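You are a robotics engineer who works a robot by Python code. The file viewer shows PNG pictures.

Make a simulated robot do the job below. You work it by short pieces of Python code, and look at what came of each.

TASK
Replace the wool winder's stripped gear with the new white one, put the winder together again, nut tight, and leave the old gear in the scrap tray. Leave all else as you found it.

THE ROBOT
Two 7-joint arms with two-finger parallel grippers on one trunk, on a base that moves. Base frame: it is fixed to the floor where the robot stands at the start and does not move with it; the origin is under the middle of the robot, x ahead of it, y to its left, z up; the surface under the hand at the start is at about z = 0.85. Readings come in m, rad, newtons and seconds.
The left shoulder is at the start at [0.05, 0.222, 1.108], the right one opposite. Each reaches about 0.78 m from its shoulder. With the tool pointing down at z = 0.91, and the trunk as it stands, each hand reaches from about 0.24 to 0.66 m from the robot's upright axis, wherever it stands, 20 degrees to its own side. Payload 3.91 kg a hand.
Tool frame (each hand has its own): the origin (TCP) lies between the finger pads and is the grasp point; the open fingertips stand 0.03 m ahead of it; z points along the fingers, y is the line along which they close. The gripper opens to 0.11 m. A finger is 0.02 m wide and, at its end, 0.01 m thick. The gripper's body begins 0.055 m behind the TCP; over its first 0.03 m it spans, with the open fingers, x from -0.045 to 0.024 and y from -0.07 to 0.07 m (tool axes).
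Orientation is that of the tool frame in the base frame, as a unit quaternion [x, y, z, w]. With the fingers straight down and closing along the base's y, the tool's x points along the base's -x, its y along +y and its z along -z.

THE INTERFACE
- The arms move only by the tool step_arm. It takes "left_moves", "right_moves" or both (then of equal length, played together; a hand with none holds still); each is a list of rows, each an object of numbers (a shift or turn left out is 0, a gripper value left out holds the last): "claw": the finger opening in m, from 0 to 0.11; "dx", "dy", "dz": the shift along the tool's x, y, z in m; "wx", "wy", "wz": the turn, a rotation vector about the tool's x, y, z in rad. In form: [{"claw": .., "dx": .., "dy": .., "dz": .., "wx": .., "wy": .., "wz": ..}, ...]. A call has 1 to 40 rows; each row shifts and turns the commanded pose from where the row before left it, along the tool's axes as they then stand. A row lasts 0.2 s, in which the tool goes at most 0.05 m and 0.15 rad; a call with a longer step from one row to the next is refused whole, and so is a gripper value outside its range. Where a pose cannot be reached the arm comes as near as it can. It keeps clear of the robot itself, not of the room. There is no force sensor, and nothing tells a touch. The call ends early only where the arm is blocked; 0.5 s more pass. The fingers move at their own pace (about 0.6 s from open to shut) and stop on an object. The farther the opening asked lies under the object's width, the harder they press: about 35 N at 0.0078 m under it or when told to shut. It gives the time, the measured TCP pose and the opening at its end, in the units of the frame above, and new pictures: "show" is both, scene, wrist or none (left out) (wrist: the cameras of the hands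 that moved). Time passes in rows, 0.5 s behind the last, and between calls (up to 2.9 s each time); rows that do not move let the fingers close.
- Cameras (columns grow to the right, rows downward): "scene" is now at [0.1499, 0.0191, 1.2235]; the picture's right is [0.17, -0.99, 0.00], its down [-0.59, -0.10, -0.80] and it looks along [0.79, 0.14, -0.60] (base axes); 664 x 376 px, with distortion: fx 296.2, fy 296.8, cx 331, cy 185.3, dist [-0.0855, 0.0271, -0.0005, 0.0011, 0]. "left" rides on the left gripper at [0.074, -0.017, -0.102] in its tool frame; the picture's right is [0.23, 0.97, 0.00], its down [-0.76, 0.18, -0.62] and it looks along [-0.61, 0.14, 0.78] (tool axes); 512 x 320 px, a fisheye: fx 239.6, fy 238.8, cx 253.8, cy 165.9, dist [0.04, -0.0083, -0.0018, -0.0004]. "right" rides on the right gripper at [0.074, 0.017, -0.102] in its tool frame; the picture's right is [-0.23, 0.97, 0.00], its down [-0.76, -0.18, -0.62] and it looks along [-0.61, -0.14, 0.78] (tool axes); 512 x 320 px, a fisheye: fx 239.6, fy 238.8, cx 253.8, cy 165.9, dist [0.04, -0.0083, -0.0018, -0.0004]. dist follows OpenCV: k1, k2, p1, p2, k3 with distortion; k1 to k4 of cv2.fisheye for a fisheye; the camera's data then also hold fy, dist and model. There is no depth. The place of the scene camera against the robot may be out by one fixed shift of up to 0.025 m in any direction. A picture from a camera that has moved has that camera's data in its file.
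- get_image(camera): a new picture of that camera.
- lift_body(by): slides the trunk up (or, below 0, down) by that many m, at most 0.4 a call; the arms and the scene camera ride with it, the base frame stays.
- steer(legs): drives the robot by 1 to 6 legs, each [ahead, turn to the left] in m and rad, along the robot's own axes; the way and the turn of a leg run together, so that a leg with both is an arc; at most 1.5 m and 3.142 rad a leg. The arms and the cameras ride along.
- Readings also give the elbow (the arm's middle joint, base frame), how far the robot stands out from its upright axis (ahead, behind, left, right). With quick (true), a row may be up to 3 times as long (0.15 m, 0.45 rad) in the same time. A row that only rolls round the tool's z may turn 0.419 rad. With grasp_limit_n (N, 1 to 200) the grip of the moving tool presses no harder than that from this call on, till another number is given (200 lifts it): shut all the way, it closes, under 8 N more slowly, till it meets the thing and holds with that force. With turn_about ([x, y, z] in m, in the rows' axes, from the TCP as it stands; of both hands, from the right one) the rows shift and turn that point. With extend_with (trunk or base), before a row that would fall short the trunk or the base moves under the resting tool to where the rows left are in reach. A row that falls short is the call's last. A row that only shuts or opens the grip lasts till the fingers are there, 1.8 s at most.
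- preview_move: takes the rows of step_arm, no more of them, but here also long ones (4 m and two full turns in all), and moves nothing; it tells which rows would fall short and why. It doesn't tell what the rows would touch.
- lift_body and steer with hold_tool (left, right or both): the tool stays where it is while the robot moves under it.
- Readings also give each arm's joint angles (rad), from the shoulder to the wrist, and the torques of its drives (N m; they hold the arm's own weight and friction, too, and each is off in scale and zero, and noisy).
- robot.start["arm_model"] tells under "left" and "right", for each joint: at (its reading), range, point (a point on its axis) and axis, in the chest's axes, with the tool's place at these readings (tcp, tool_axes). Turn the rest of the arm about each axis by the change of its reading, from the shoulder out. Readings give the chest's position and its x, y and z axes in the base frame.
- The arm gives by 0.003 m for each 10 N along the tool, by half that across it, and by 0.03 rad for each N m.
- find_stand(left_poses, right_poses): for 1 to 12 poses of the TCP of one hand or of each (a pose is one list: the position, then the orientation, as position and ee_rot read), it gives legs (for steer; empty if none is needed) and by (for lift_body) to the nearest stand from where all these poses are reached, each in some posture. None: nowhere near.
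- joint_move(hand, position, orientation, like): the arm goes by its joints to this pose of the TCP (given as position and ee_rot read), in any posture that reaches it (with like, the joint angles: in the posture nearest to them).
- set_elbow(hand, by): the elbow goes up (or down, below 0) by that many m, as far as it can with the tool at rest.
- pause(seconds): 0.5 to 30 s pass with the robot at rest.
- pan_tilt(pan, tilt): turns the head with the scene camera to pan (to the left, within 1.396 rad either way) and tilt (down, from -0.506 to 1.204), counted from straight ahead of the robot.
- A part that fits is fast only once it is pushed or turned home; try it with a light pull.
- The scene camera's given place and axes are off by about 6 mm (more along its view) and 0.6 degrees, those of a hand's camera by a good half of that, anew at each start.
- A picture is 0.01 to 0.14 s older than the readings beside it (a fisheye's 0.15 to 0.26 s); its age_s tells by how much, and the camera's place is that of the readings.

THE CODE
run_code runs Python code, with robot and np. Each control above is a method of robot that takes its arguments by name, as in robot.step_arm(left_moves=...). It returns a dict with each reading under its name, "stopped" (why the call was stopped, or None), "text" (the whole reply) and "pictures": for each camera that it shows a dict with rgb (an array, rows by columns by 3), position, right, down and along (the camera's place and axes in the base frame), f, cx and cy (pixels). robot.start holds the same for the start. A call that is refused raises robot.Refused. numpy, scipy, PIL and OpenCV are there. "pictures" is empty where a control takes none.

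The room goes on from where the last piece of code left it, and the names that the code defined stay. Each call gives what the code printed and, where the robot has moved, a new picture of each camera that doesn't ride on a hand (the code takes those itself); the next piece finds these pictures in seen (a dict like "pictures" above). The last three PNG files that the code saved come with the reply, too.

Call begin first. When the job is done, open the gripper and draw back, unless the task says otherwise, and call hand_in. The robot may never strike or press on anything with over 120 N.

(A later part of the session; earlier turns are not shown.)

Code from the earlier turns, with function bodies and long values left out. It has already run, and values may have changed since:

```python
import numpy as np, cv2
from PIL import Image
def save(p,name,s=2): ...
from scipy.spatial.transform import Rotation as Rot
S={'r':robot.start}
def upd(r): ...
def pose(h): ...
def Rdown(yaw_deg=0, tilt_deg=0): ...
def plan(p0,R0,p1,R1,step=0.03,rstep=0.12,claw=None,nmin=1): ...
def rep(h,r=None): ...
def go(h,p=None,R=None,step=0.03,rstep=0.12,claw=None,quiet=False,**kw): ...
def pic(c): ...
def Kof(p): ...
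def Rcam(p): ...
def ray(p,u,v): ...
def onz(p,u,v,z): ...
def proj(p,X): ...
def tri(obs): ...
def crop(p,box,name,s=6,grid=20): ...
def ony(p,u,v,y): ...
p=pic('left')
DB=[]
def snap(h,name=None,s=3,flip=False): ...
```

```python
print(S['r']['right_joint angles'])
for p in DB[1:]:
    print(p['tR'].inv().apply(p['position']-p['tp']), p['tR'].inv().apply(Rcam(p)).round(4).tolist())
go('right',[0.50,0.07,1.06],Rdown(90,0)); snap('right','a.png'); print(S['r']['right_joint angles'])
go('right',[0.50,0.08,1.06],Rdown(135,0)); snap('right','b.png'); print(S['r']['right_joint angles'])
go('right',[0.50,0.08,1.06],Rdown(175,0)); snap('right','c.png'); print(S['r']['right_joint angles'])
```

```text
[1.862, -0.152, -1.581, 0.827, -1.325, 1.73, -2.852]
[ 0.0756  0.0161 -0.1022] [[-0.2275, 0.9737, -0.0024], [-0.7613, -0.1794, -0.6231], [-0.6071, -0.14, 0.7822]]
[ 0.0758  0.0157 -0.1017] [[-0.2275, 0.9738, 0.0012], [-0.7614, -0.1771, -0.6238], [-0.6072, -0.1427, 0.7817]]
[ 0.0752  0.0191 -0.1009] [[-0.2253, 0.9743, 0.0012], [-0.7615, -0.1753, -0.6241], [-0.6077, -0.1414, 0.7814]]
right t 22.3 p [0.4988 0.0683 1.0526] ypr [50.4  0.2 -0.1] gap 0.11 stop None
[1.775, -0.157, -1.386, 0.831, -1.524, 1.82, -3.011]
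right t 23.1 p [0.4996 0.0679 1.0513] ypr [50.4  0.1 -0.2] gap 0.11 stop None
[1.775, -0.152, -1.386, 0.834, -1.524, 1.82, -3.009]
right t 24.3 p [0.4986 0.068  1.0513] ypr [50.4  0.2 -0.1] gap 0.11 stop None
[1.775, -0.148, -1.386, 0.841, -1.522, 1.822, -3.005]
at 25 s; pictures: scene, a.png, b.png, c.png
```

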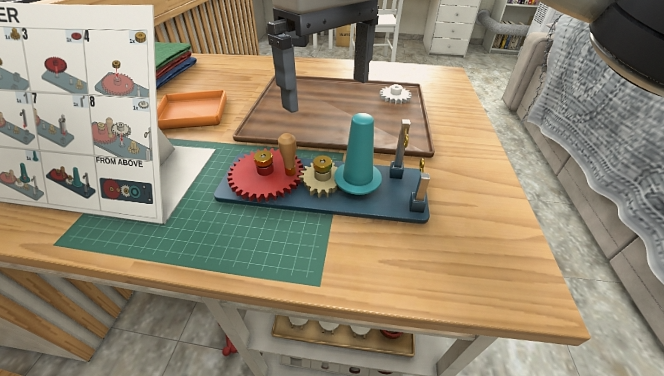

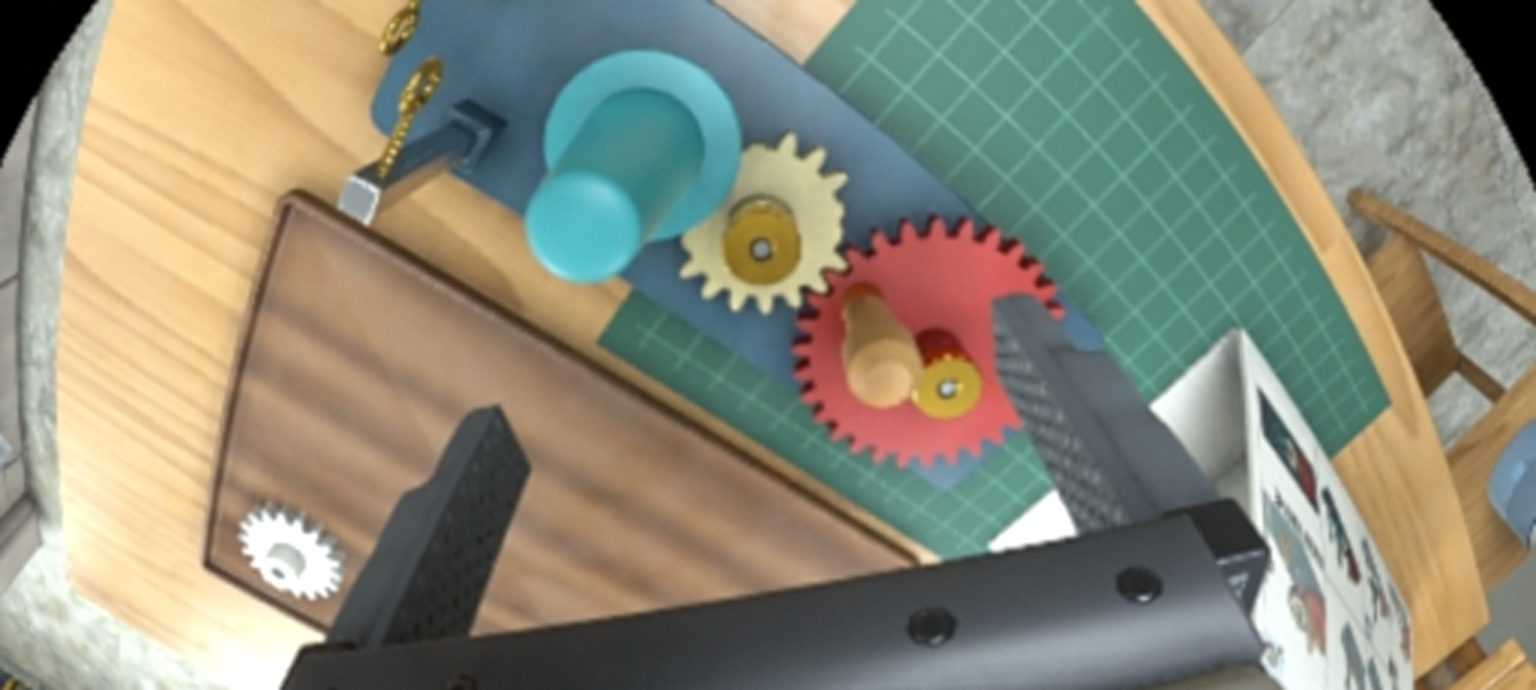

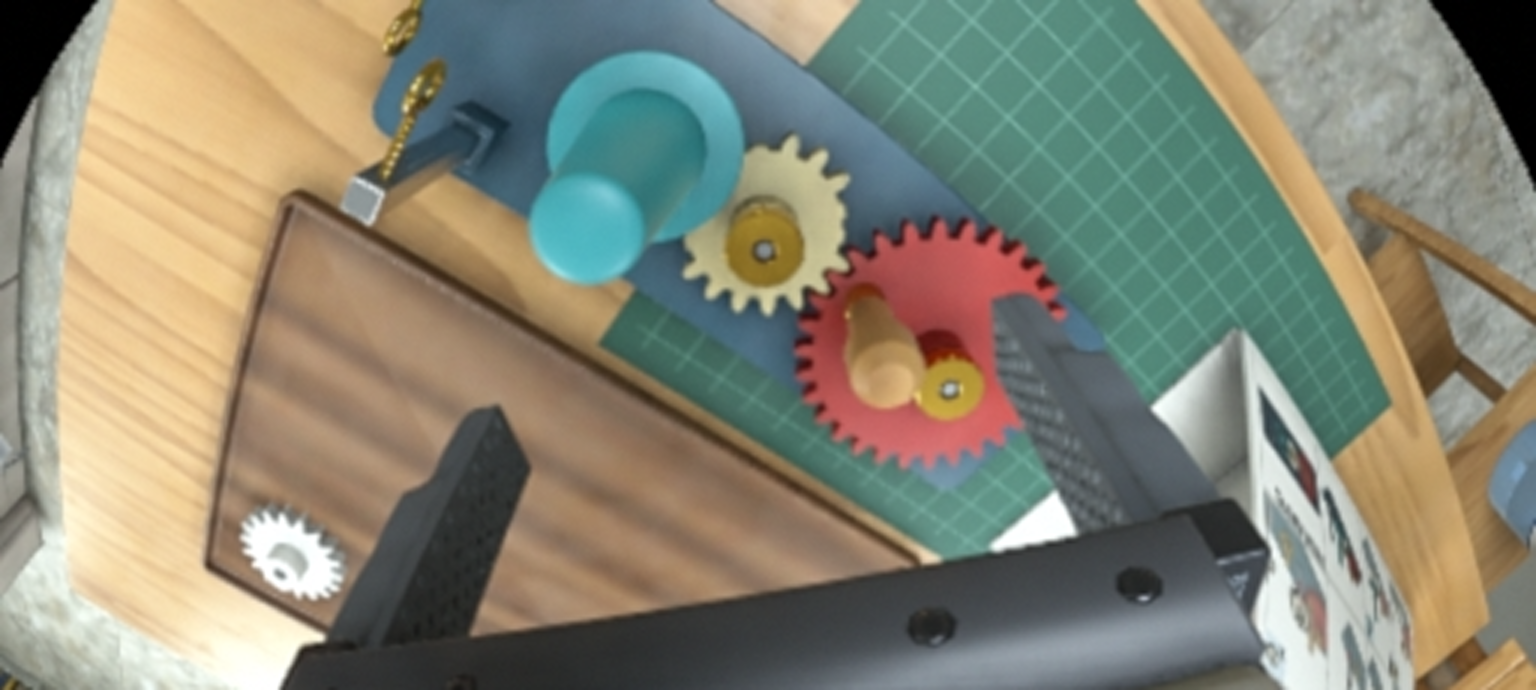

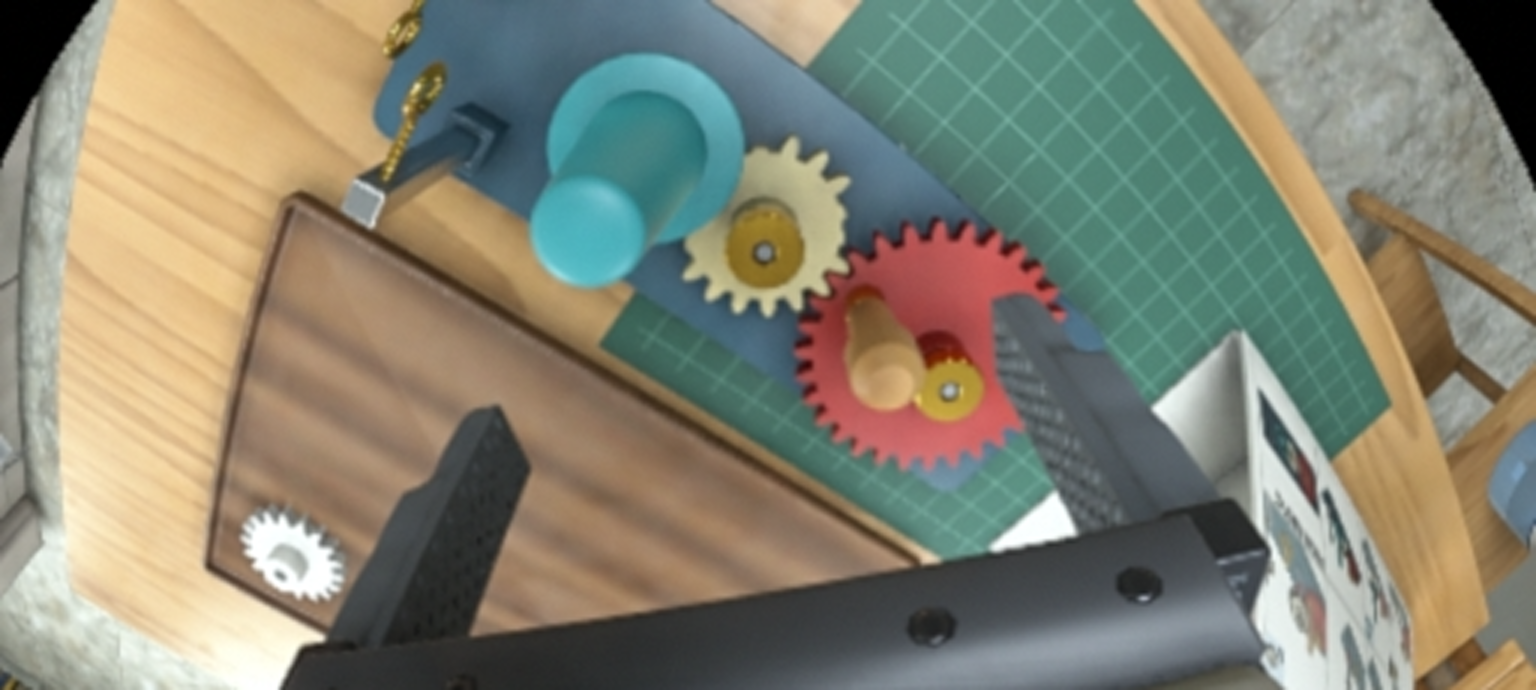

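```python
for p in DB[4:]:
    print(p['position'],p['tp'],p['tR'].inv().apply(p['position']-p['tp']))
r=go('right',[0.50,0.08,1.06],Rdown(-45,0)); print(r['text'],r.keys()); snap('right','a.png'); print(S['r']['right_joint angles'])
go('right',[0.50,0.08,1.06],Rdown(-90,0)); snap('right','b.png'); print(S['r']['right_joint angles'])
go('right',[0.50,0.08,1.06],Rdown(-135,0)); snap('right'); print(S['r']['right_joint angles'])
go('right',[0.50,0.08,1.06],Rdown(-180,0)); snap('right','c.png'); print(S['r']['right_joint angles'])
```

```text
[0.4378 0.022  1.1536] [0.4989 0.0682 1.0523] [ 0.0747  0.0173 -0.1012]
[0.4372 0.0216 1.1539] [0.4996 0.0679 1.0511] [ 0.0757  0.0185 -0.1026]
[0.4385 0.0215 1.1539] [0.4986 0.0681 1.0514] [ 0.0744  0.0163 -0.1024]
right t 28.0 p [0.5014 0.0796 1.0606] ypr [-45.2   0.4  -0. ] gap 0.11 stop None
clock: 28.0
left_position: [0.299, 0.3601, 1.1489]
left_ee_rot: [0.002, 1.0, -0.001, 0.002]
left_finger_gap: 0.1098
left_joint angles: [2.925, 1.267, -2.279, 1.93, 2.122, -2.009, 0.649]
left_joint torques: [5.28, -8.08, 5.24, -2.5, 0.06, -0.04, 0.0]
left_elbow: [0.0848, 0.5012, 1.2038]
right_position: [0.5014, 0.0796, 1.0606]
right_ee_rot: [0.384, 0.923, 0.001, -0.003]
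right_finger_gap: 0.11
right_joint angles: [1.808, -0.211, -1.407, 0.731, -1.489, 1.817, -1.381]
right_joint torques: [15.3, 1.95, 4.06, -0.62, 0.0, 0.02, -0.05]
right_elbow: [0.3289, -0.1383, 1.1789]
right joints allow a turn about the tool's z of: [4.363, -1.571]
trunk travel left (down, up): [-0.35, 0.132]
robot x, y, heading: [0.0012, 0.0003, -0.003]
stands out: [0.558, 0.293, 0.57, 0.293]
chest position: [-0.0003, -0.0003, 1.1079]
chest axes: [[1.0, 0.0, 0.0], [0.0, 1.0, 0.0], [0.0, 0.0, 1.0]]
head pan, tilt: [0.15, 0.752] dict_keys(['stopped', 'text', 'clock', 'left_position', 'left_ee_rot', 'left_finger_gap', 'left_joint angles', 'left_joint torques', 'left_elbow', 'right_position', 'right_ee_rot', 'right_finger_gap', 'right_joint angles', 'right_joint torques', 'right_elbow', "right joints allow a turn about the tool's z of", 'trunk travel left (down, up)', 'robot x, y, heading', 'stands out', 'chest position', 'chest axes', 'head pan, tilt', 'pictures'])
[1.808, -0.211, -1.407, 0.733, -1.489, 1.817, -1.384]
right t 30.2 p [0.5004 0.079  1.0598] ypr [-90.    0.3  -0.2] gap 0.11 stop None
[1.813, -0.202, -1.422, 0.75, -1.473, 1.808, -0.59]
right t 32.4 p [0.4991 0.0788 1.0582] ypr [-135.1   -0.1    0.1] gap 0.11 stop None
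[1.822, -0.206, -1.443, 0.75, -1.456, 1.801, 0.199]
right t 34.7 p [0.4995 0.0813 1.0618] ypr [179.5   0.1   0.1] gap 0.11 stop None
[1.836, -0.215, -1.463, 0.731, -1.436, 1.798, 0.981]
at 35 s; pictures: scene, a.png, b.png, c.png
```

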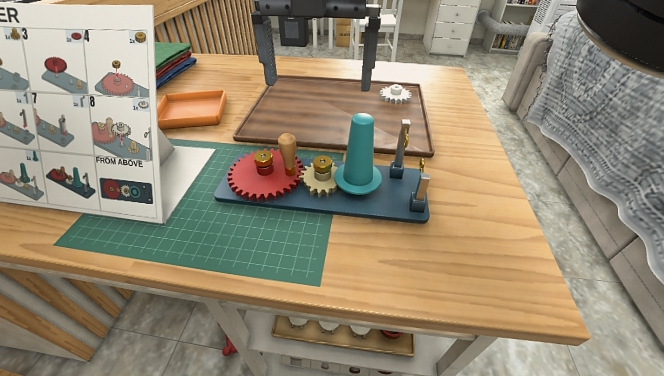

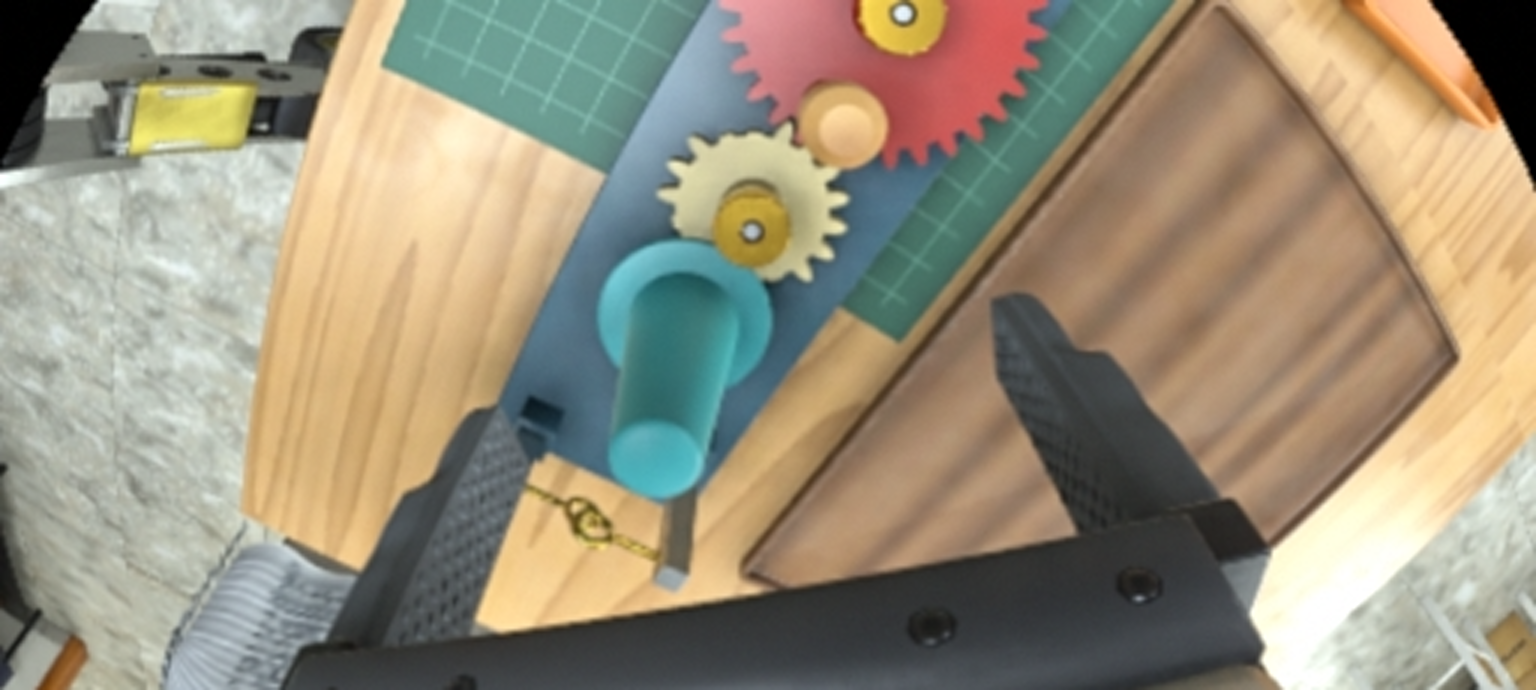

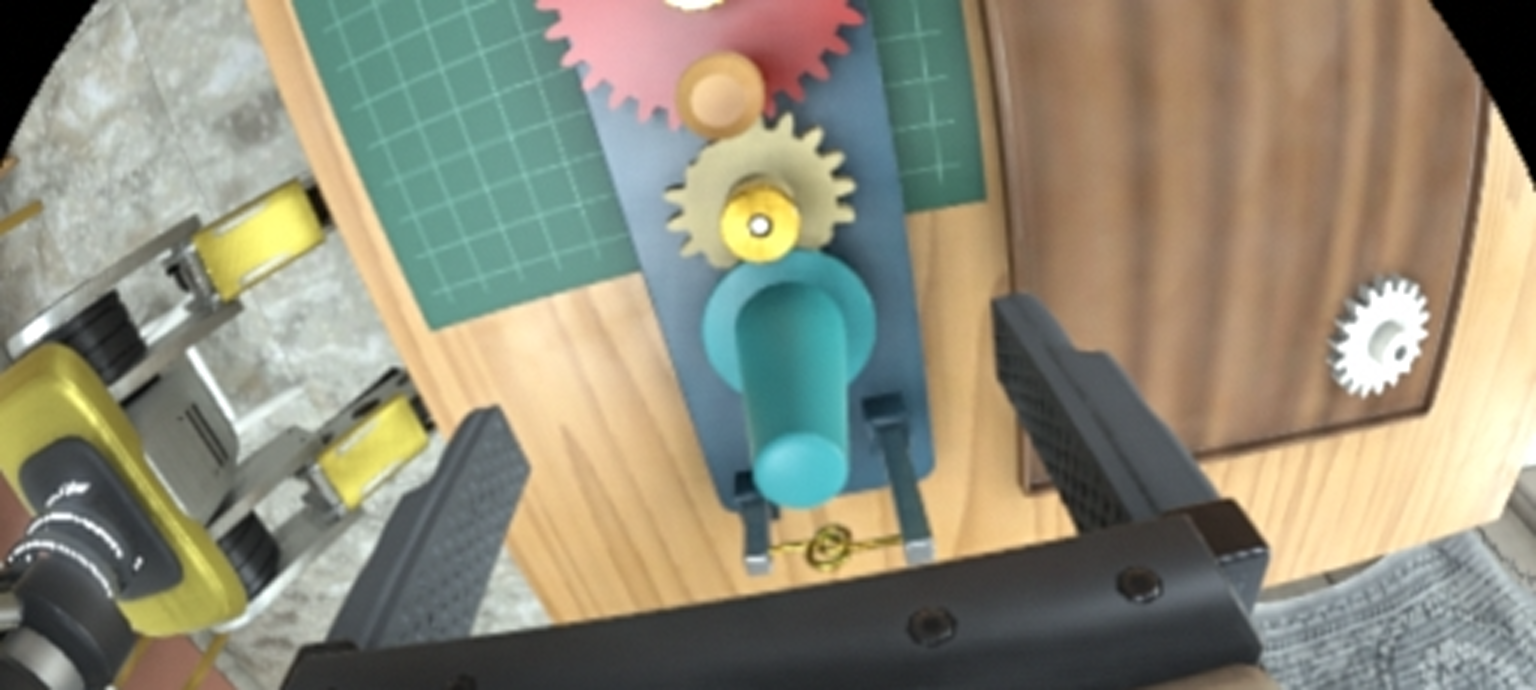

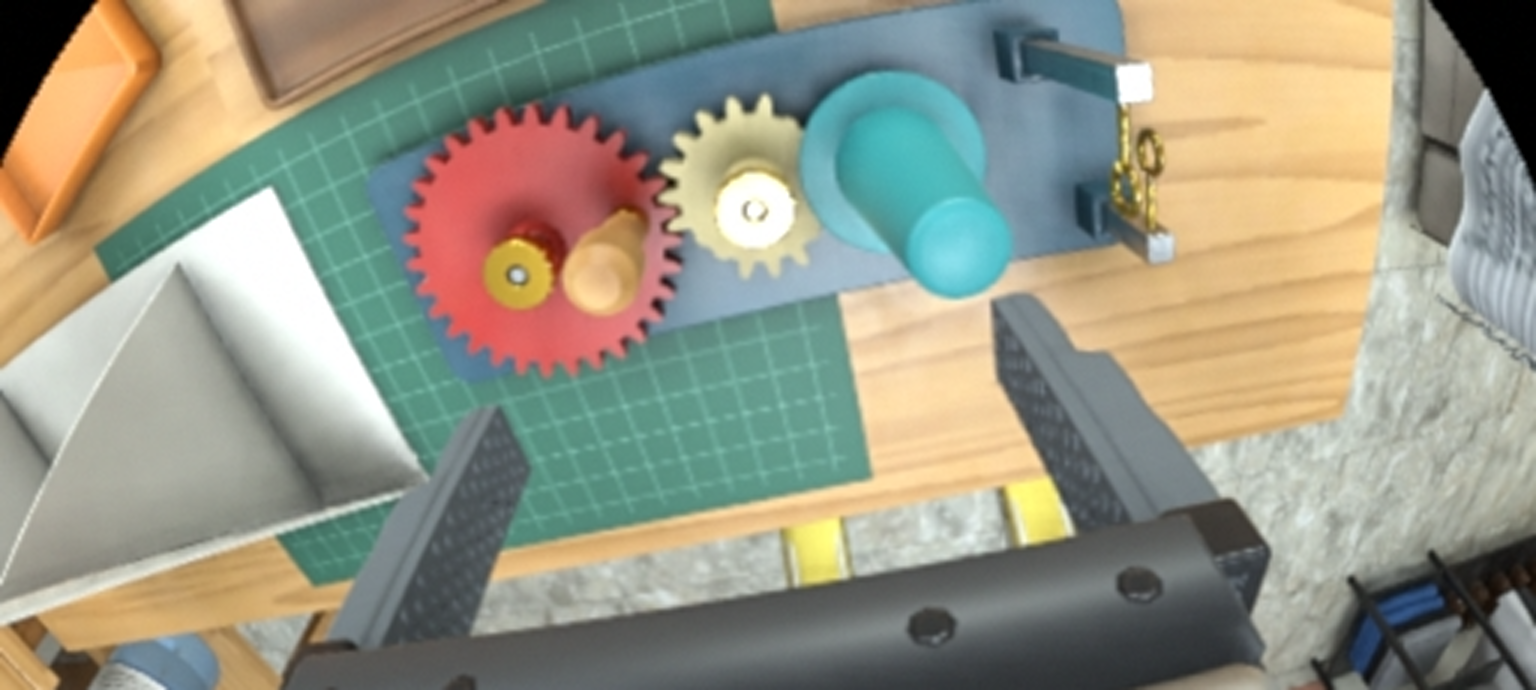

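```python
from scipy.optimize import least_squares
def c3(X,Y,s=3): return ((X+.5)/s-.5,(Y+.5)/s-.5)
OBS={1:dict(mid=(787,298),red=(1012,257),FR=(779,428),FL=(1383,321),foot=(1203,315)),
2:dict(mid=(755,184),red=(1024,135),FR=(754,366),FL=(1428,260),foot=(1240,237)),
3:dict(mid=(766,246),red=(978,357),FR=(629,364),NL=(1443,308)),
4:dict(mid=(761,249),red=(947,388),FR=(596,345),NL=(1391,406)),
5:dict(mid=(764,251),red=(950,389),FR=(599,346),NL=(1391,406)),
6:dict(mid=(764,253),red=(950,391),FR=(599,348),NL=(1391,408)),
7:dict(mid=(752,231),red=(903,13),FR=(897,341),NR=(382,66)),
8:dict(mid=(759,225),FR=(986,201),NR=(431,331)),
10:dict(mid=(755,210),red=(517,275),NR=(871,478),FL=(95,245),foot=(272,186),NL=(314,585))}
names=['mid','red','FR','FL','foot','NL','NR']
X0={n:tri([(DB[i],*c3(*o[n])) for i,o in OBS.items() if n in o]) for n in names}
for n in names: print(n,X0[n])
def corr(p,c):
    q=dict(p); R=Rcam(p)
    q['position']=p['position']+R.T@c[:3]
    Rn=(R.T@Rot.from_rotvec(c[3:6]).as_matrix()).T
    q['right'],q['down'],q['along']=Rn
    return q
def res(x):
    c=x[:6]; X=x[6:].reshape(-1,3); out=[]
    for i,o in OBS.items():
        q=corr(DB[i],c)
        for n,uv in o.items(): out+=list(proj(q,X[names.index(n)])[0]-c3(*uv))
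    return np.r_[out,c[:3]/0.004*0.5,c[3:]/0.007*0.5]
x0=np.r_[np.zeros(6),np.concatenate([X0[n][0] for n in names])]
sol=least_squares(res,x0,x_scale=0.001)
print(sol.x[:6]); print(sol.x[6:].reshape(-1,3)); print(np.std(sol.fun[:-6]), np.std(res(x0)[:-6])); print(sol.fun[:-6].reshape(-1,2).round(1).tolist())
```

```text
mid (array([0.5024, 0.0738, 0.9043]), [0.0035, 0.0035, 0.0019, 0.0037, 0.0026, 0.0042, 0.0038, 0.0065, 0.0076])
red (array([0.5035, 0.1687, 0.9023]), [0.0024, 0.0037, 0.0014, 0.0029, 0.0014, 0.0031, 0.0045, 0.0078])
FR (array([0.5982, 0.0493, 0.8527]), [0.0033, 0.0031, 0.0014, 0.0043, 0.0031, 0.0049, 0.0053, 0.0065])
FL (array([0.6023, 0.4502, 0.8412]), [0.0015, 0.0043, 0.0057])
foot (array([0.575 , 0.2975, 0.8496]), [0.0027, 0.0042, 0.0069])
NL (array([0.3297, 0.4454, 0.8437]), [0.0032, 0.0016, 0.0014, 0.0019, 0.0057])
NR (array([0.328 , 0.0551, 0.8537]), [0.0041, 0.003, 0.0063])
[ 0.0048 -0.0013  0.0001 -0.0012 -0.0016  0.0086]
[[0.5024 0.0765 0.9012]
 [0.5032 0.1723 0.9005]
 [0.5996 0.0523 0.8485]
 [0.6059 0.4534 0.839 ]
 [0.5773 0.3003 0.847 ]
 [0.3303 0.4457 0.8465]
 [0.3268 0.0538 0.8458]]
0.5135823965329877 1.95192525607715
[[0.6, 0.2], [-0.1, -0.3], [0.6, 0.7], [-0.8, -0.3], [-0.3, -0.3], [0.8, 0.1], [0.8, 0.4], [1.0, 0.1], [0.5, 0.0], [0.4, 0.3], [-0.9, 0.3], [-0.5, 0.3], [-1.0, 0.3], [0.1, 0.8], [0.5, 0.2], [0.5, 0.3], [0.8, -0.3], [0.0, -0.1], [-0.6, 0.2], [-0.7, 0.4], [-0.2, -0.1], [-0.2, 0.2], [-0.0, -1.4], [-0.1, -1.0], [0.1, -1.4], [0.0, -1.1], [-0.7, 0.1], [-0.7, -0.3], [0.3, 0.8], [-0.1, 0.1], [0.2, -0.2], [-0.4, 0.0], [0.4, -0.5], [-0.3, 0.5], [-0.1, 0.0], [0.3, 0.5], [-0.3, 0.0], [0.2, -0.0], [-0.2, 0.3]]
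at 35 s; pictures: none, as the robot has not moved
```

```python
CR=sol.x[:6].copy()
def C(p): return corr(p,CR) if p['cam']=='right' else p
W,e=tri([(C(DB[4]),*c3(281,573)),(C(DB[8]),*c3(1401,353))]); print('white',W,e)
print('cone top',tri([(C(DB[1]),*c3(632,428)),(C(DB[2]),*c3(545,312)),(C(DB[3]),*c3(571,254)),(C(DB[7]),*c3(656,458)),(C(DB[8]),*c3(801,470)),(C(DB[10]),*c3(959,246))]))
print('handle top',tri([(C(DB[1]),*c3(936,314)),(C(DB[2]),*c3(932,180)),(C(DB[3]),*c3(908,361)),(C(DB[7]),*c3(843,131)),(C(DB[8]),*c3(720,100)),(C(DB[10]),*c3(601,287))]))
print('post far',tri([(C(DB[2]),*c3(431,432)),(C(DB[3]),*c3(359,262)),(C(DB[7]),*c3(670,578)),(C(DB[8]),*c3(919,550)),(C(DB[10]),*c3(1134,82))]))
print('post near',tri([(C(DB[1]),*c3(423,329)),(C(DB[2]),*c3(325,232)),(C(DB[8]),*c3(757,564)),(C(DB[10]),*c3(1160,248))]))
q=Rdown(0).as_quat()
print(robot.find_stand(right_poses=[list(W)+list(q),list(W+[0,0,0.08])+list(q)])['text'])
print(robot.find_stand(left_poses=[list(W)+list(q),list(W+[0,0,0.08])+list(q)])['text'])
go('right',[0.45,-0.10,1.12],Rdown(-90,0))
r=upd(robot.pan_tilt(pan=0.0,tilt=1.2)); save(r['pictures']['scene'],'a.png')
r=upd(robot.pan_tilt(pan=-0.9,tilt=0.8)); save(r['pictures']['scene'],'b.png')
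r=upd(robot.pan_tilt(pan=0.15,tilt=0.75))
```

```text
white [ 0.8451 -0.051   0.8741] [0.0006, 0.0006]
cone top (array([0.5022, 0.0202, 0.9794]), [0.0008, 0.0008, 0.0017, 0.0009, 0.0004, 0.0005])
handle top (array([0.5025, 0.1291, 0.943 ]), [0.0007, 0.0008, 0.0008, 0.0004, 0.0007, 0.0013])
post far (array([ 0.5372, -0.0428,  0.9601]), [0.0017, 0.001, 0.0008, 0.0004, 0.0003])
post near (array([ 0.4657, -0.073 ,  0.9192]), [0.0002, 0.0014, 0.0007, 0.0007])
legs: [[0.0, -0.785], [0.8485, 0.0], [0.0, 2.356]]
by: 0.0
legs: [[0.0, -0.852], [0.7973, 0.0], [0.0, 0.852]]
by: 0.0
right t 38.4 p [ 0.448 -0.1    1.119] ypr [-90.    0.2   0.2] gap 0.11 stop None
at 43 s; pictures: scene, a.png, b.png
```

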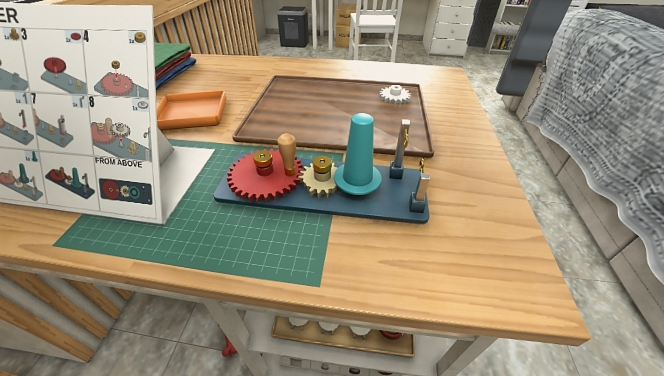

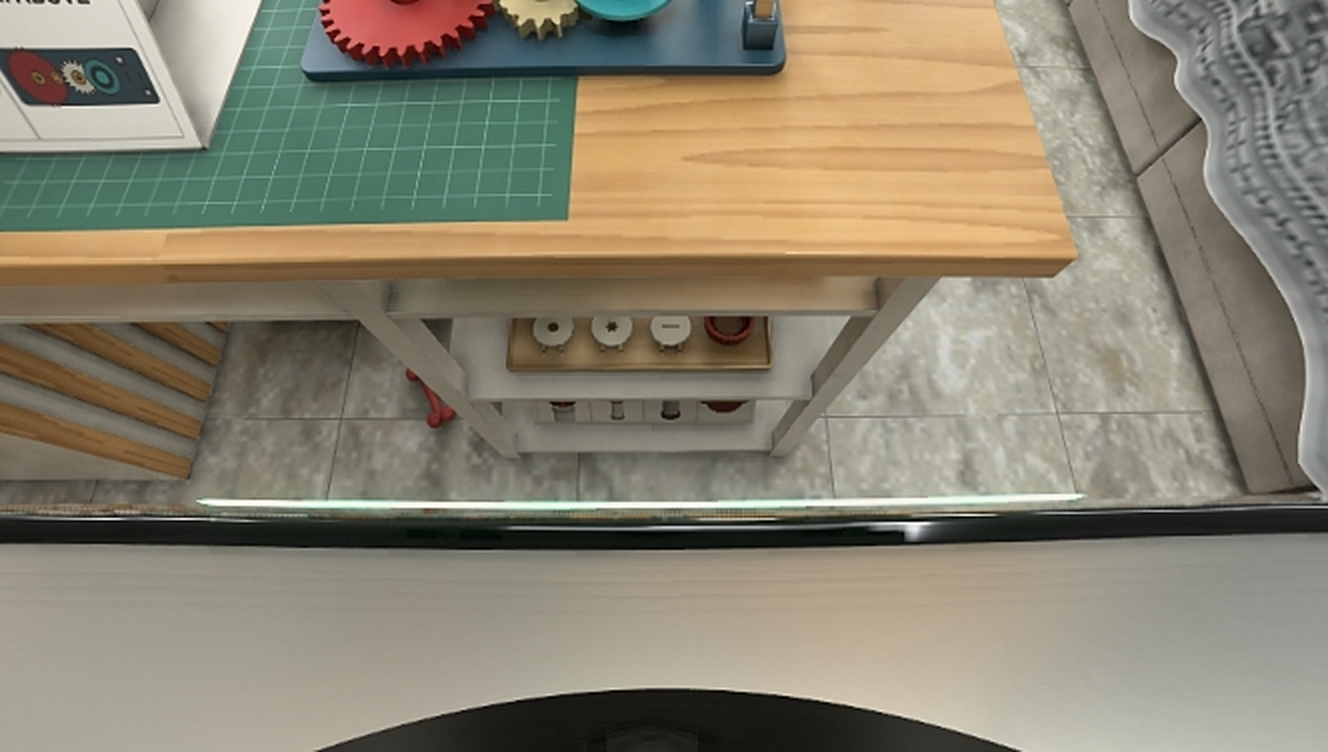

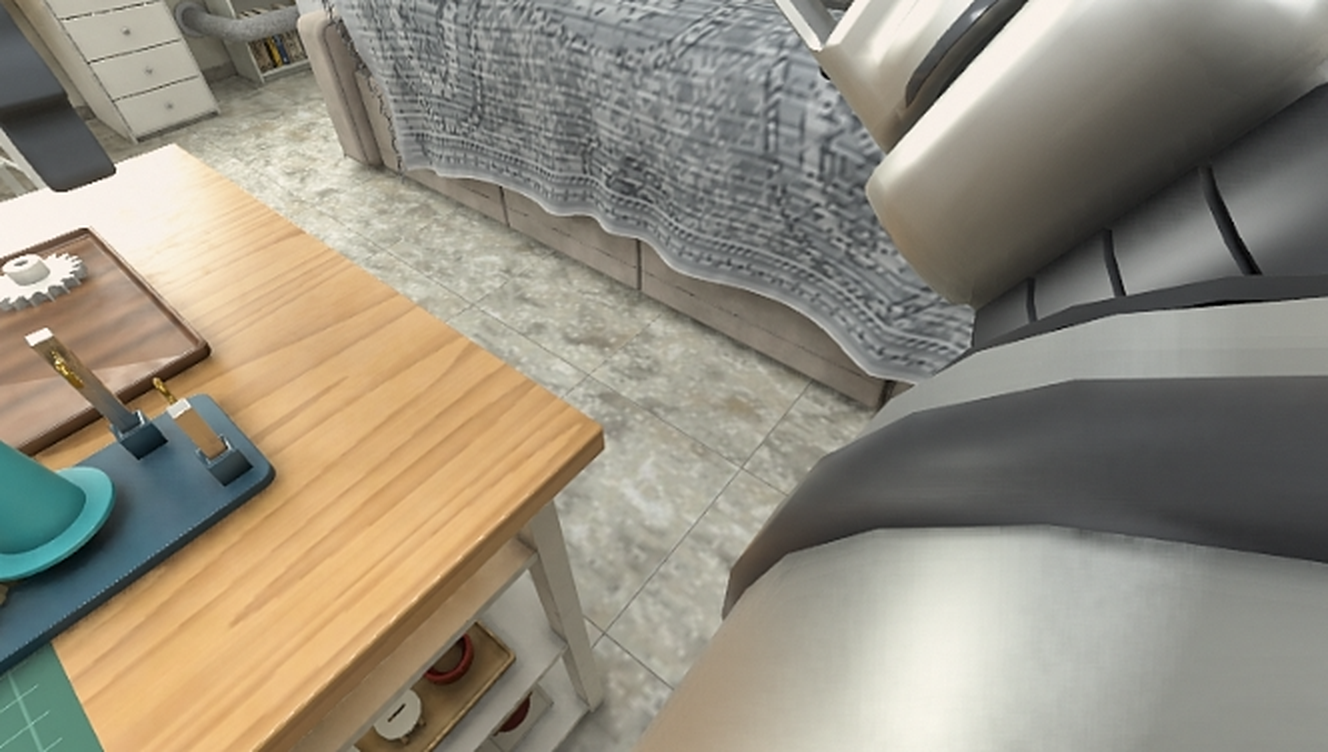

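```python
for tilt in (-15,-25,-35,-45):
    q=Rdown(0,tilt).as_quat()
    Wt=W+[0,0,0.015]
    print(tilt,robot.find_stand(right_poses=[list(Wt)+list(q),list(Wt+[0,0,0.06])+list(q)])['text'].replace('\n',' '))
p0,R0=pose('right')
for turn in (45,60,75):
  for tilt in (-15,-30):
    Rz=Rot.from_euler('z',-turn,degrees=True)
    tgt=Rz.apply(W+[0,0,0.02]); R=Rz*Rdown(0,tilt)
    print(turn,tilt,tgt,robot.preview_move(right_moves=plan(p0,R0,tgt,R,0.05,0.15))['text'])
print('corner',tri([(C(DB[10]),*c3(1342,415)),(C(DB[1]),*c3(108,127))]), onz(C(DB[10]),*c3(1342,415),0.847))
print('edge',onz(C(DB[10]),*c3(800,510),0.847),onz(C(DB[8]),*c3(400,370),0.847))
sb=dict(r['pictures']['scene'])
p=pic('right'); save(p,'a.png')
```

```text
-15 legs: [[0.0, -0.852], [0.7973, 0.0], [0.0, 2.423]] by: 0.0
-25 legs: [[0.0, 1.047]] by: 0.0
-35 legs: [[0.0, 1.047]] by: 0.0
-45 legs: [[0.0, 1.047]] by: 0.0
45 -15 [ 0.5615 -0.6337  0.8941] right hand would fall short: row 12 (row 12: the arm is stretched; short by 0.035 m and 0.052 rad; no clear posture reaches the last pose from here; it does with the base 0.1 m ahead and 0.0 to the left; it does with the tool turned by [-0.367, -0.367, 0.0] rad about the base axes; with extend_with the robot looks for a place from which the rows are in reach)
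45 -30 [ 0.5615 -0.6337  0.8941] every row is in reach
60 -15 [ 0.3784 -0.7574  0.8941] every row is in reach
60 -30 [ 0.3784 -0.7574  0.8941] every row is in reach
75 -15 [ 0.1695 -0.8295  0.8941] every row is in reach
75 -30 [ 0.1695 -0.8295  0.8941] every row is in reach
corner (array([ 0.2963, -0.2685,  0.837 ]), [0.0006, 0.0006]) [ 0.3052 -0.2577  0.847 ]
edge [0.3162 0.0971 0.847 ] [0.298  0.0385 0.847 ]
at 43 s; pictures: scene, a.png
```

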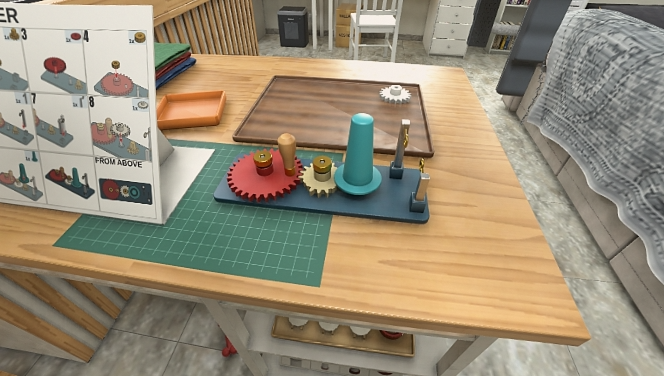

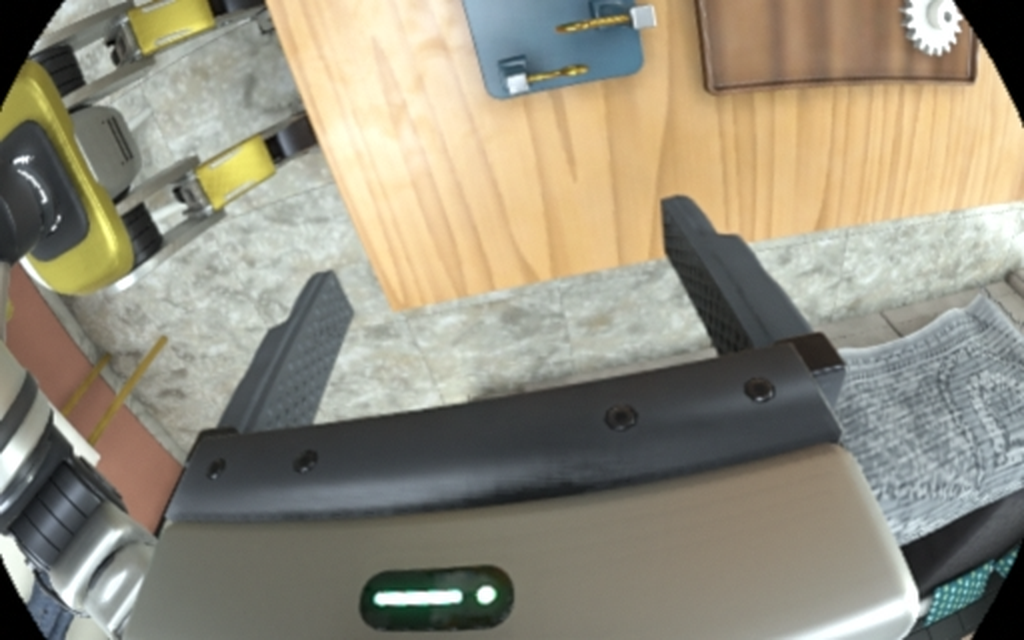

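```python
p0,R0=pose('right')
for turn in (65,75,85):
  for tilt in (0,-5,-10):
    Rz=Rot.from_euler('z',-turn,degrees=True)
    tgt=Rz.apply(W+[0,0,0.02]); R=Rz*Rdown(0,tilt)
    print(turn,tilt,tgt,robot.preview_move(right_moves=plan(p0,R0,tgt,R,0.05,0.15))['text'][:130])
r=upd(robot.pan_tilt(pan=0.0,tilt=1.2)); sp=r['pictures']['scene']
print(onz(sp,258,228,0),onz(sp,389,227,0),onz(sp,95,238,0),onz(sp,622,246,0))
r=upd(robot.pan_tilt(pan=1.39,tilt=0.6)); save(r['pictures']['scene'],'b.png')
r=upd(robot.pan_tilt(pan=0.15,tilt=0.75))
go('right',[0.36,-0.36,1.10],Rdown(-235,0))
save(pic('right'),'a.png')
```

```text
65 0 [ 0.311  -0.7875  0.8941] right hand would fall short: row 15 (row 15: joint 7 at its end (1 is at the shoulder); short by 0.046 m and 0.035 rad; no clear p
65 -5 [ 0.311  -0.7875  0.8941] right hand would fall short: row 15 (row 15: joint 7 at its end (1 is at the shoulder); short by 0.026 m and 0.017 rad; no clear p
65 -10 [ 0.311  -0.7875  0.8941] every row is in reach
75 0 [ 0.1695 -0.8295  0.8941] right hand would fall short: row 17 (row 17: joint 7 at its end (1 is at the shoulder); short by 0.044 m and 0.017 rad; no clear p
75 -5 [ 0.1695 -0.8295  0.8941] right hand would fall short: row 17 (row 17: joint 7 at its end (1 is at the shoulder); short by 0.025 m and 0.0 rad; no clear pos
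75 -10 [ 0.1695 -0.8295  0.8941] right hand would fall short: row 17 (row 17: joint 7 at its end (1 is at the shoulder); short by 0.007 m and 0.0 rad; another post
85 0 [ 0.0229 -0.8464  0.8941] right hand would fall short: row 18 (row 18: joint 7 at its end (1 is at the shoulder); short by 0.05 m and 0.017 rad; no clear po
85 -5 [ 0.0229 -0.8464  0.8941] right hand would fall short: row 18 (row 18: joint 7 at its end (1 is at the shoulder); short by 0.035 m and 0.0 rad; no clear pos
85 -10 [ 0.0229 -0.8464  0.8941] right hand would fall short: row 18 (row 18: joint 7 at its end (1 is at the shoulder); short by 0.018 m and 0.0 rad; no clear pos
[0.3769 0.2953 0.    ] [ 0.381  -0.2346  0.    ] [0.3271 0.9839 0.    ] [ 0.2894 -1.2098  0.    ]
right t 52.8 p [ 0.3624 -0.363   1.0994] ypr [125.    0.1   0.1] gap 0.11 stop None
at 53 s; pictures: scene, b.png, a.png
```

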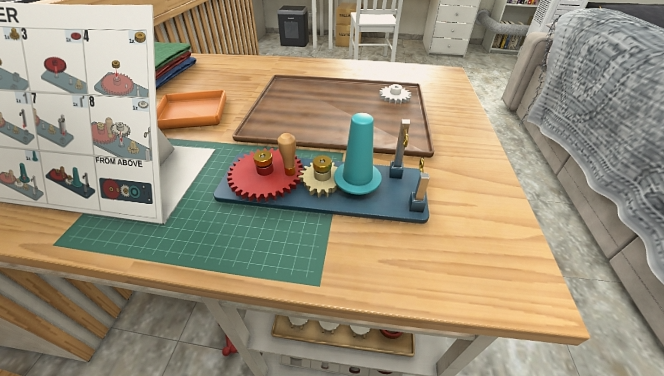

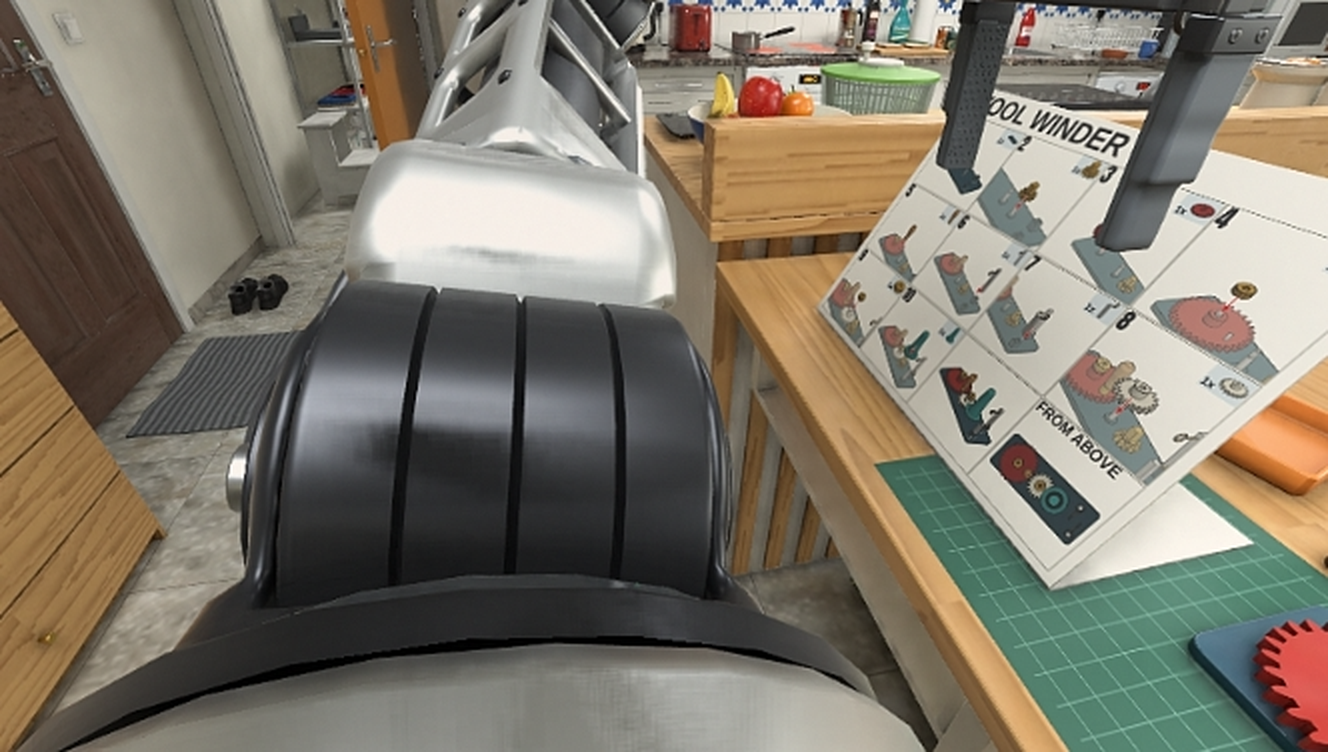

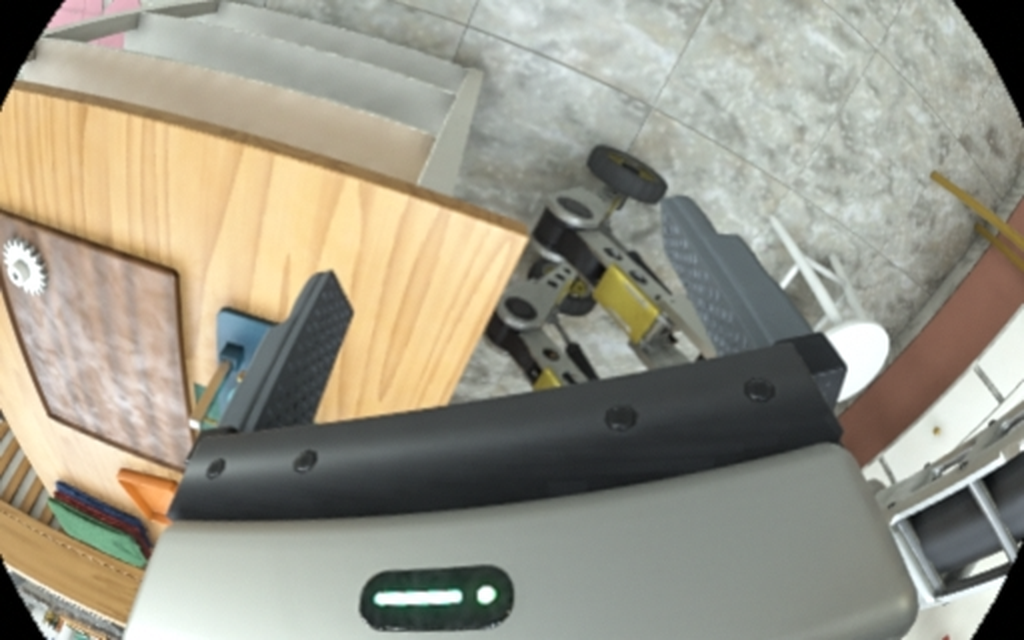

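```python
print('orange',[tri([(C(DB[1]),*c3(*a)),(C(DB[2]),*c3(*b))]) for a,b in [((1233,437),(1270,385)),((1410,360),(1460,300))]])
print([onz(C(DB[2]),*c3(*b),0.868) for b in [(1270,385),(1462,300),(1462,478),(1297,543)]])
go('right',[0.45,-0.2,1.10],Rdown(-120,0),rstep=0.15)
go('right',[0.50,-0.17,1.10],Rdown(0,0),rstep=0.15)
print(S['r']['right_joint angles'])
r=upd(robot.steer(legs=[[0,0.55]],hold_tool='right')); print(r['text'])
```

```text
orange [(array([0.6741, 0.3377, 0.8409]), [0.0013, 0.0013]), (array([0.6211, 0.4615, 0.865 ]), [0.0015, 0.0015])]
[array([0.6529, 0.3147, 0.868 ]), array([0.6182, 0.4575, 0.868 ]), array([0.7632, 0.5199, 0.868 ]), array([0.7825, 0.367 , 0.868 ])]
right t 56.1 p [ 0.4495 -0.1953  1.1011] ypr [-119.7    0.1   -0.1] gap 0.11 stop None
right t 59.2 p [ 0.4979 -0.1715  1.101 ] ypr [-0.2  0.5 -0.1] gap 0.11 stop None
[1.941, 0.541, -1.55, 1.316, -1.307, 1.857, -2.321]
clock: 64.4
left_position: [0.07, 0.4611, 1.1484]
left_ee_rot: [-0.272, 0.962, -0.002, 0.003]
left_finger_gap: 0.1098
left_joint angles: [2.918, 1.274, -2.271, 1.936, 2.119, -2.009, 0.661]
left_joint torques: [5.06, -8.29, 5.29, -2.61, 0.07, 0.0, 0.03]
left_elbow: [-0.1851, 0.4762, 1.2048]
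right_position: [0.4973, -0.1735, 1.1007]
right_ee_rot: [0.003, 1.0, 0.002, -0.001]
right_finger_gap: 0.11
right_joint angles: [2.503, 1.389, -1.983, 1.843, -1.265, 2.011, -2.103]
right_joint torques: [7.02, -7.33, 5.64, -2.03, 0.01, 0.12, -0.06]
right_elbow: [0.3495, -0.3862, 1.1611]
trunk travel left (down, up): [-0.351, 0.132]
robot x, y, heading: [-0.0003, 0.0004, 0.543]
stands out: [0.385, 0.293, 0.57, 0.573]
chest position: [0.0002, 0.001, 1.1085]
chest axes: [[0.8555, 0.5178, 0.0], [-0.5178, 0.8555, 0.0], [0.0, 0.0, 1.0]]
head pan, tilt: [0.15, 0.752]
at 64 s; pictures: scene
```

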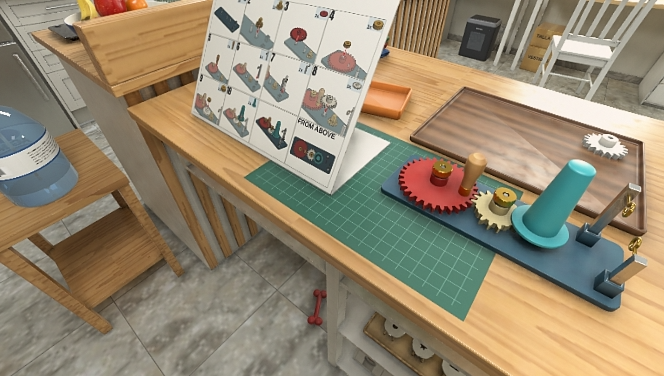

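```python
go('right',[0.62,-0.12,1.08],Rdown(0,-10))
r=upd(robot.steer(legs=[[0,0.55]],hold_tool='right')); print(r['text'])
r=upd(robot.pan_tilt(pan=-0.95,tilt=0.6))
p0,R0=pose('right')
for t in (-10,-15,-20):
    print(robot.preview_move(right_moves=plan(p0,R0,W+[0,0,0.08],Rdown(0,t))+plan(W+[0,0,0.08],Rdown(0,t),W+[0,0,0.01],Rdown(0,t)))['text'])
```

```text
right t 65.9 p [ 0.622  -0.1224  1.0784] ypr [ 0.3 -9.9  0.1] gap 0.11 stop None
clock: 68.9
left_position: [-0.0444, 0.4654, 1.1491]
left_ee_rot: [-0.387, 0.922, -0.003, 0.005]
left_finger_gap: 0.1098
left_joint angles: [2.948, 1.269, -2.304, 1.932, 2.124, -2.002, 0.654]
left_joint torques: [4.64, -8.48, 5.51, -2.35, 0.11, 0.02, 0.05]
left_elbow: [-0.2971, 0.4116, 1.2091]
right_position: [0.6206, -0.1221, 1.0803]
right_ee_rot: [-0.002, 0.996, -0.001, 0.086]
right_finger_gap: 0.11
right_joint angles: [2.456, 1.525, -1.951, 1.649, -1.639, 1.962, -2.283]
right_joint torques: [5.9, -9.55, 5.62, -0.55, -0.14, -0.1, 0.0]
right_elbow: [0.4204, -0.3167, 1.1277]
trunk travel left (down, up): [-0.35, 0.132]
robot x, y, heading: [0.0001, -0.003, 0.786]
stands out: [0.409, 0.293, 0.57, 0.585]
chest position: [0.0007, 0.0002, 1.1079]
chest axes: [[0.7053, 0.7089, 0.0001], [-0.7089, 0.7053, 0.0], [0.0, 0.0, 1.0]]
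head pan, tilt: [0.15, 0.752]
cut short: leg 1
right hand would fall short: row 8, 9 (row 8: joint 4, 7 at its end (1 is at the shoulder); short by 0.016 m and 0.0 rad; no clear posture reaches the last pose from here; it does with the base 0.2 m ahead and 0.0 to the left; it does with the tool turned by [0.0, -0.524, 0.0] rad about the base axes; with extend_with the robot looks for a place from which the rows are in reach)
right hand would fall short: row 9 (row 9: joint 7 at its end (1 is at the shoulder); short by 0.028 m and 0.017 rad; no clear posture reaches the last pose from here; it does with the base 0.1 m ahead and 0.0 to the left; it does with the tool turned by [0.0, -0.524, 0.0] rad about the base axes; with extend_with the robot looks for a place from which the rows are in reach)
right hand would fall short: row 9 (row 9: joint 4, 7 at its end (1 is at the shoulder); short by 0.007 m and 0.0 rad; no clear posture reaches the last pose from here; it does with the base 0.1 m ahead and 0.0 to the left; it does with the tool turned by [0.349, -0.367, 0.122] rad about the base axes; with extend_with the robot looks for a place from which the rows are in reach)
at 71 s; pictures: scene
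```

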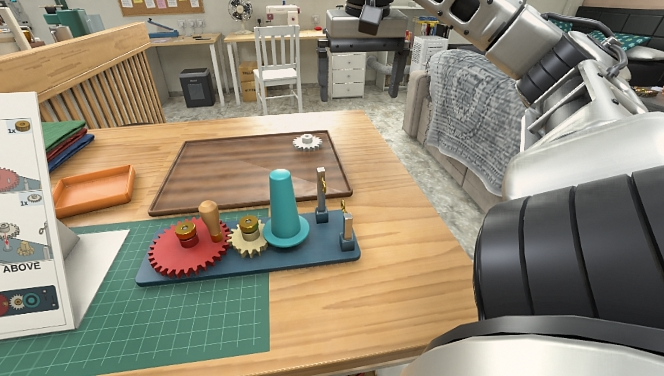

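```python
go('right',[0.70,-0.09,1.03],Rdown(0,-15))
print(S['r']['right_joint angles'])
r=upd(robot.steer(legs=[[0,0.33]],hold_tool='right')); print(r['stopped'],r['text'])
r=upd(robot.pan_tilt(pan=-1.0,tilt=0.6))
p0,R0=pose('right')
for t in (-10,-15,-20):
    print(robot.preview_move(right_moves=plan(p0,R0,W+[0,0,0.08],Rdown(0,t))+plan(W+[0,0,0.08],Rdown(0,t),W+[0,0,0.01],Rdown(0,t)))['text'])
```

```text
right t 72.0 p [ 0.7008 -0.0922  1.0276] ypr [  0.  -14.9  -0.1] gap 0.11 stop None
[2.241, 1.377, -2.028, 1.412, -1.672, 1.606, -2.363]
None clock: 75.4
left_position: [-0.1912, 0.4288, 1.1495]
left_ee_rot: [-0.531, 0.847, -0.002, 0.006]
left_finger_gap: 0.1098
left_joint angles: [2.941, 1.272, -2.293, 1.929, 2.124, -2.005, 0.658]
left_joint torques: [4.91, -8.53, 5.45, -2.62, 0.14, 0.0, 0.03]
left_elbow: [-0.4142, 0.2984, 1.2068]
right_position: [0.6998, -0.0982, 1.0278]
right_ee_rot: [0.002, 0.991, 0.001, 0.131]
right_finger_gap: 0.11
right_joint angles: [2.407, 1.915, -1.71, 1.564, -2.072, 1.995, -2.555]
right_joint torques: [1.76, -9.83, 4.72, 1.7, -0.14, -0.15, -0.01]
right_elbow: [0.4552, -0.2293, 1.047]
trunk travel left (down, up): [-0.349, 0.133]
robot x, y, heading: [-0.0016, -0.0025, 1.107]
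stands out: [0.345, 0.293, 0.57, 0.714]
chest position: [0.0, -0.0013, 1.1072]
chest axes: [[0.4446, 0.8957, 0.0], [-0.8957, 0.4446, 0.0001], [0.0001, 0.0, 1.0]]
head pan, tilt: [-0.948, 0.6]
right hand would fall short: row 6 (row 6: joint 7 at its end (1 is at the shoulder); short by 0.007 m and 0.0 rad; no clear posture reaches the last pose from here; it does with the base 0.2 m ahead and 0.0 to the left; it does with the tool turned by [0.0, -0.262, 0.0] rad about the base axes; with extend_with the robot looks for a place from which the rows are in reach)
every row is in reach
every row is in reach
at 76 s; pictures: scene
```

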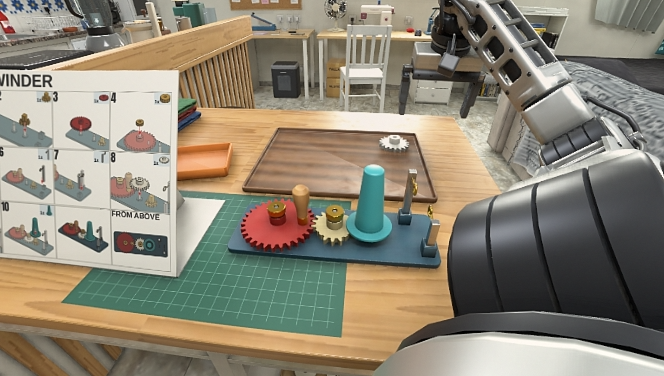

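```python
r=upd(robot.set_elbow(hand='right',by=0.08)); print(r['right_elbow'],r['right_joint angles'])
go('right',[0.79,-0.05,1.0],Rdown(0,-15)); print(S['r']['right_elbow'],S['r']['right_joint angles'])
pa=snap('right','a.png')
go('right',[0.825,-0.05,0.96],Rdown(0,-16)); print(S['r']['right_elbow'],S['r']['right_joint angles'])
pb=snap('right','b.png')
print(proj(C(pa),W)*3,proj(C(pb),W)*3)
```

```text
[0.432, -0.2647, 1.122] [1.522, 1.958, -1.213, 1.569, -1.726, 1.681, -2.447]
right t 79.6 p [ 0.7903 -0.0521  1.0033] ypr [ -0.3 -14.9   0.1] gap 0.11 stop None
[0.49, -0.1804, 1.1172] [1.454, 1.613, -1.175, 1.065, -1.838, 1.59, -2.608]
right t 80.9 p [ 0.8263 -0.0476  0.9569] ypr [  0.4 -15.6  -0.2] gap 0.11 stop None
[0.5048, -0.147, 1.1106] [1.388, 1.487, -1.215, 0.805, -1.815, 1.435, -2.728]
[[764.4766 289.2024]] [[737.1995 286.187 ]]
at 81 s; pictures: scene, a.png, b.png
```

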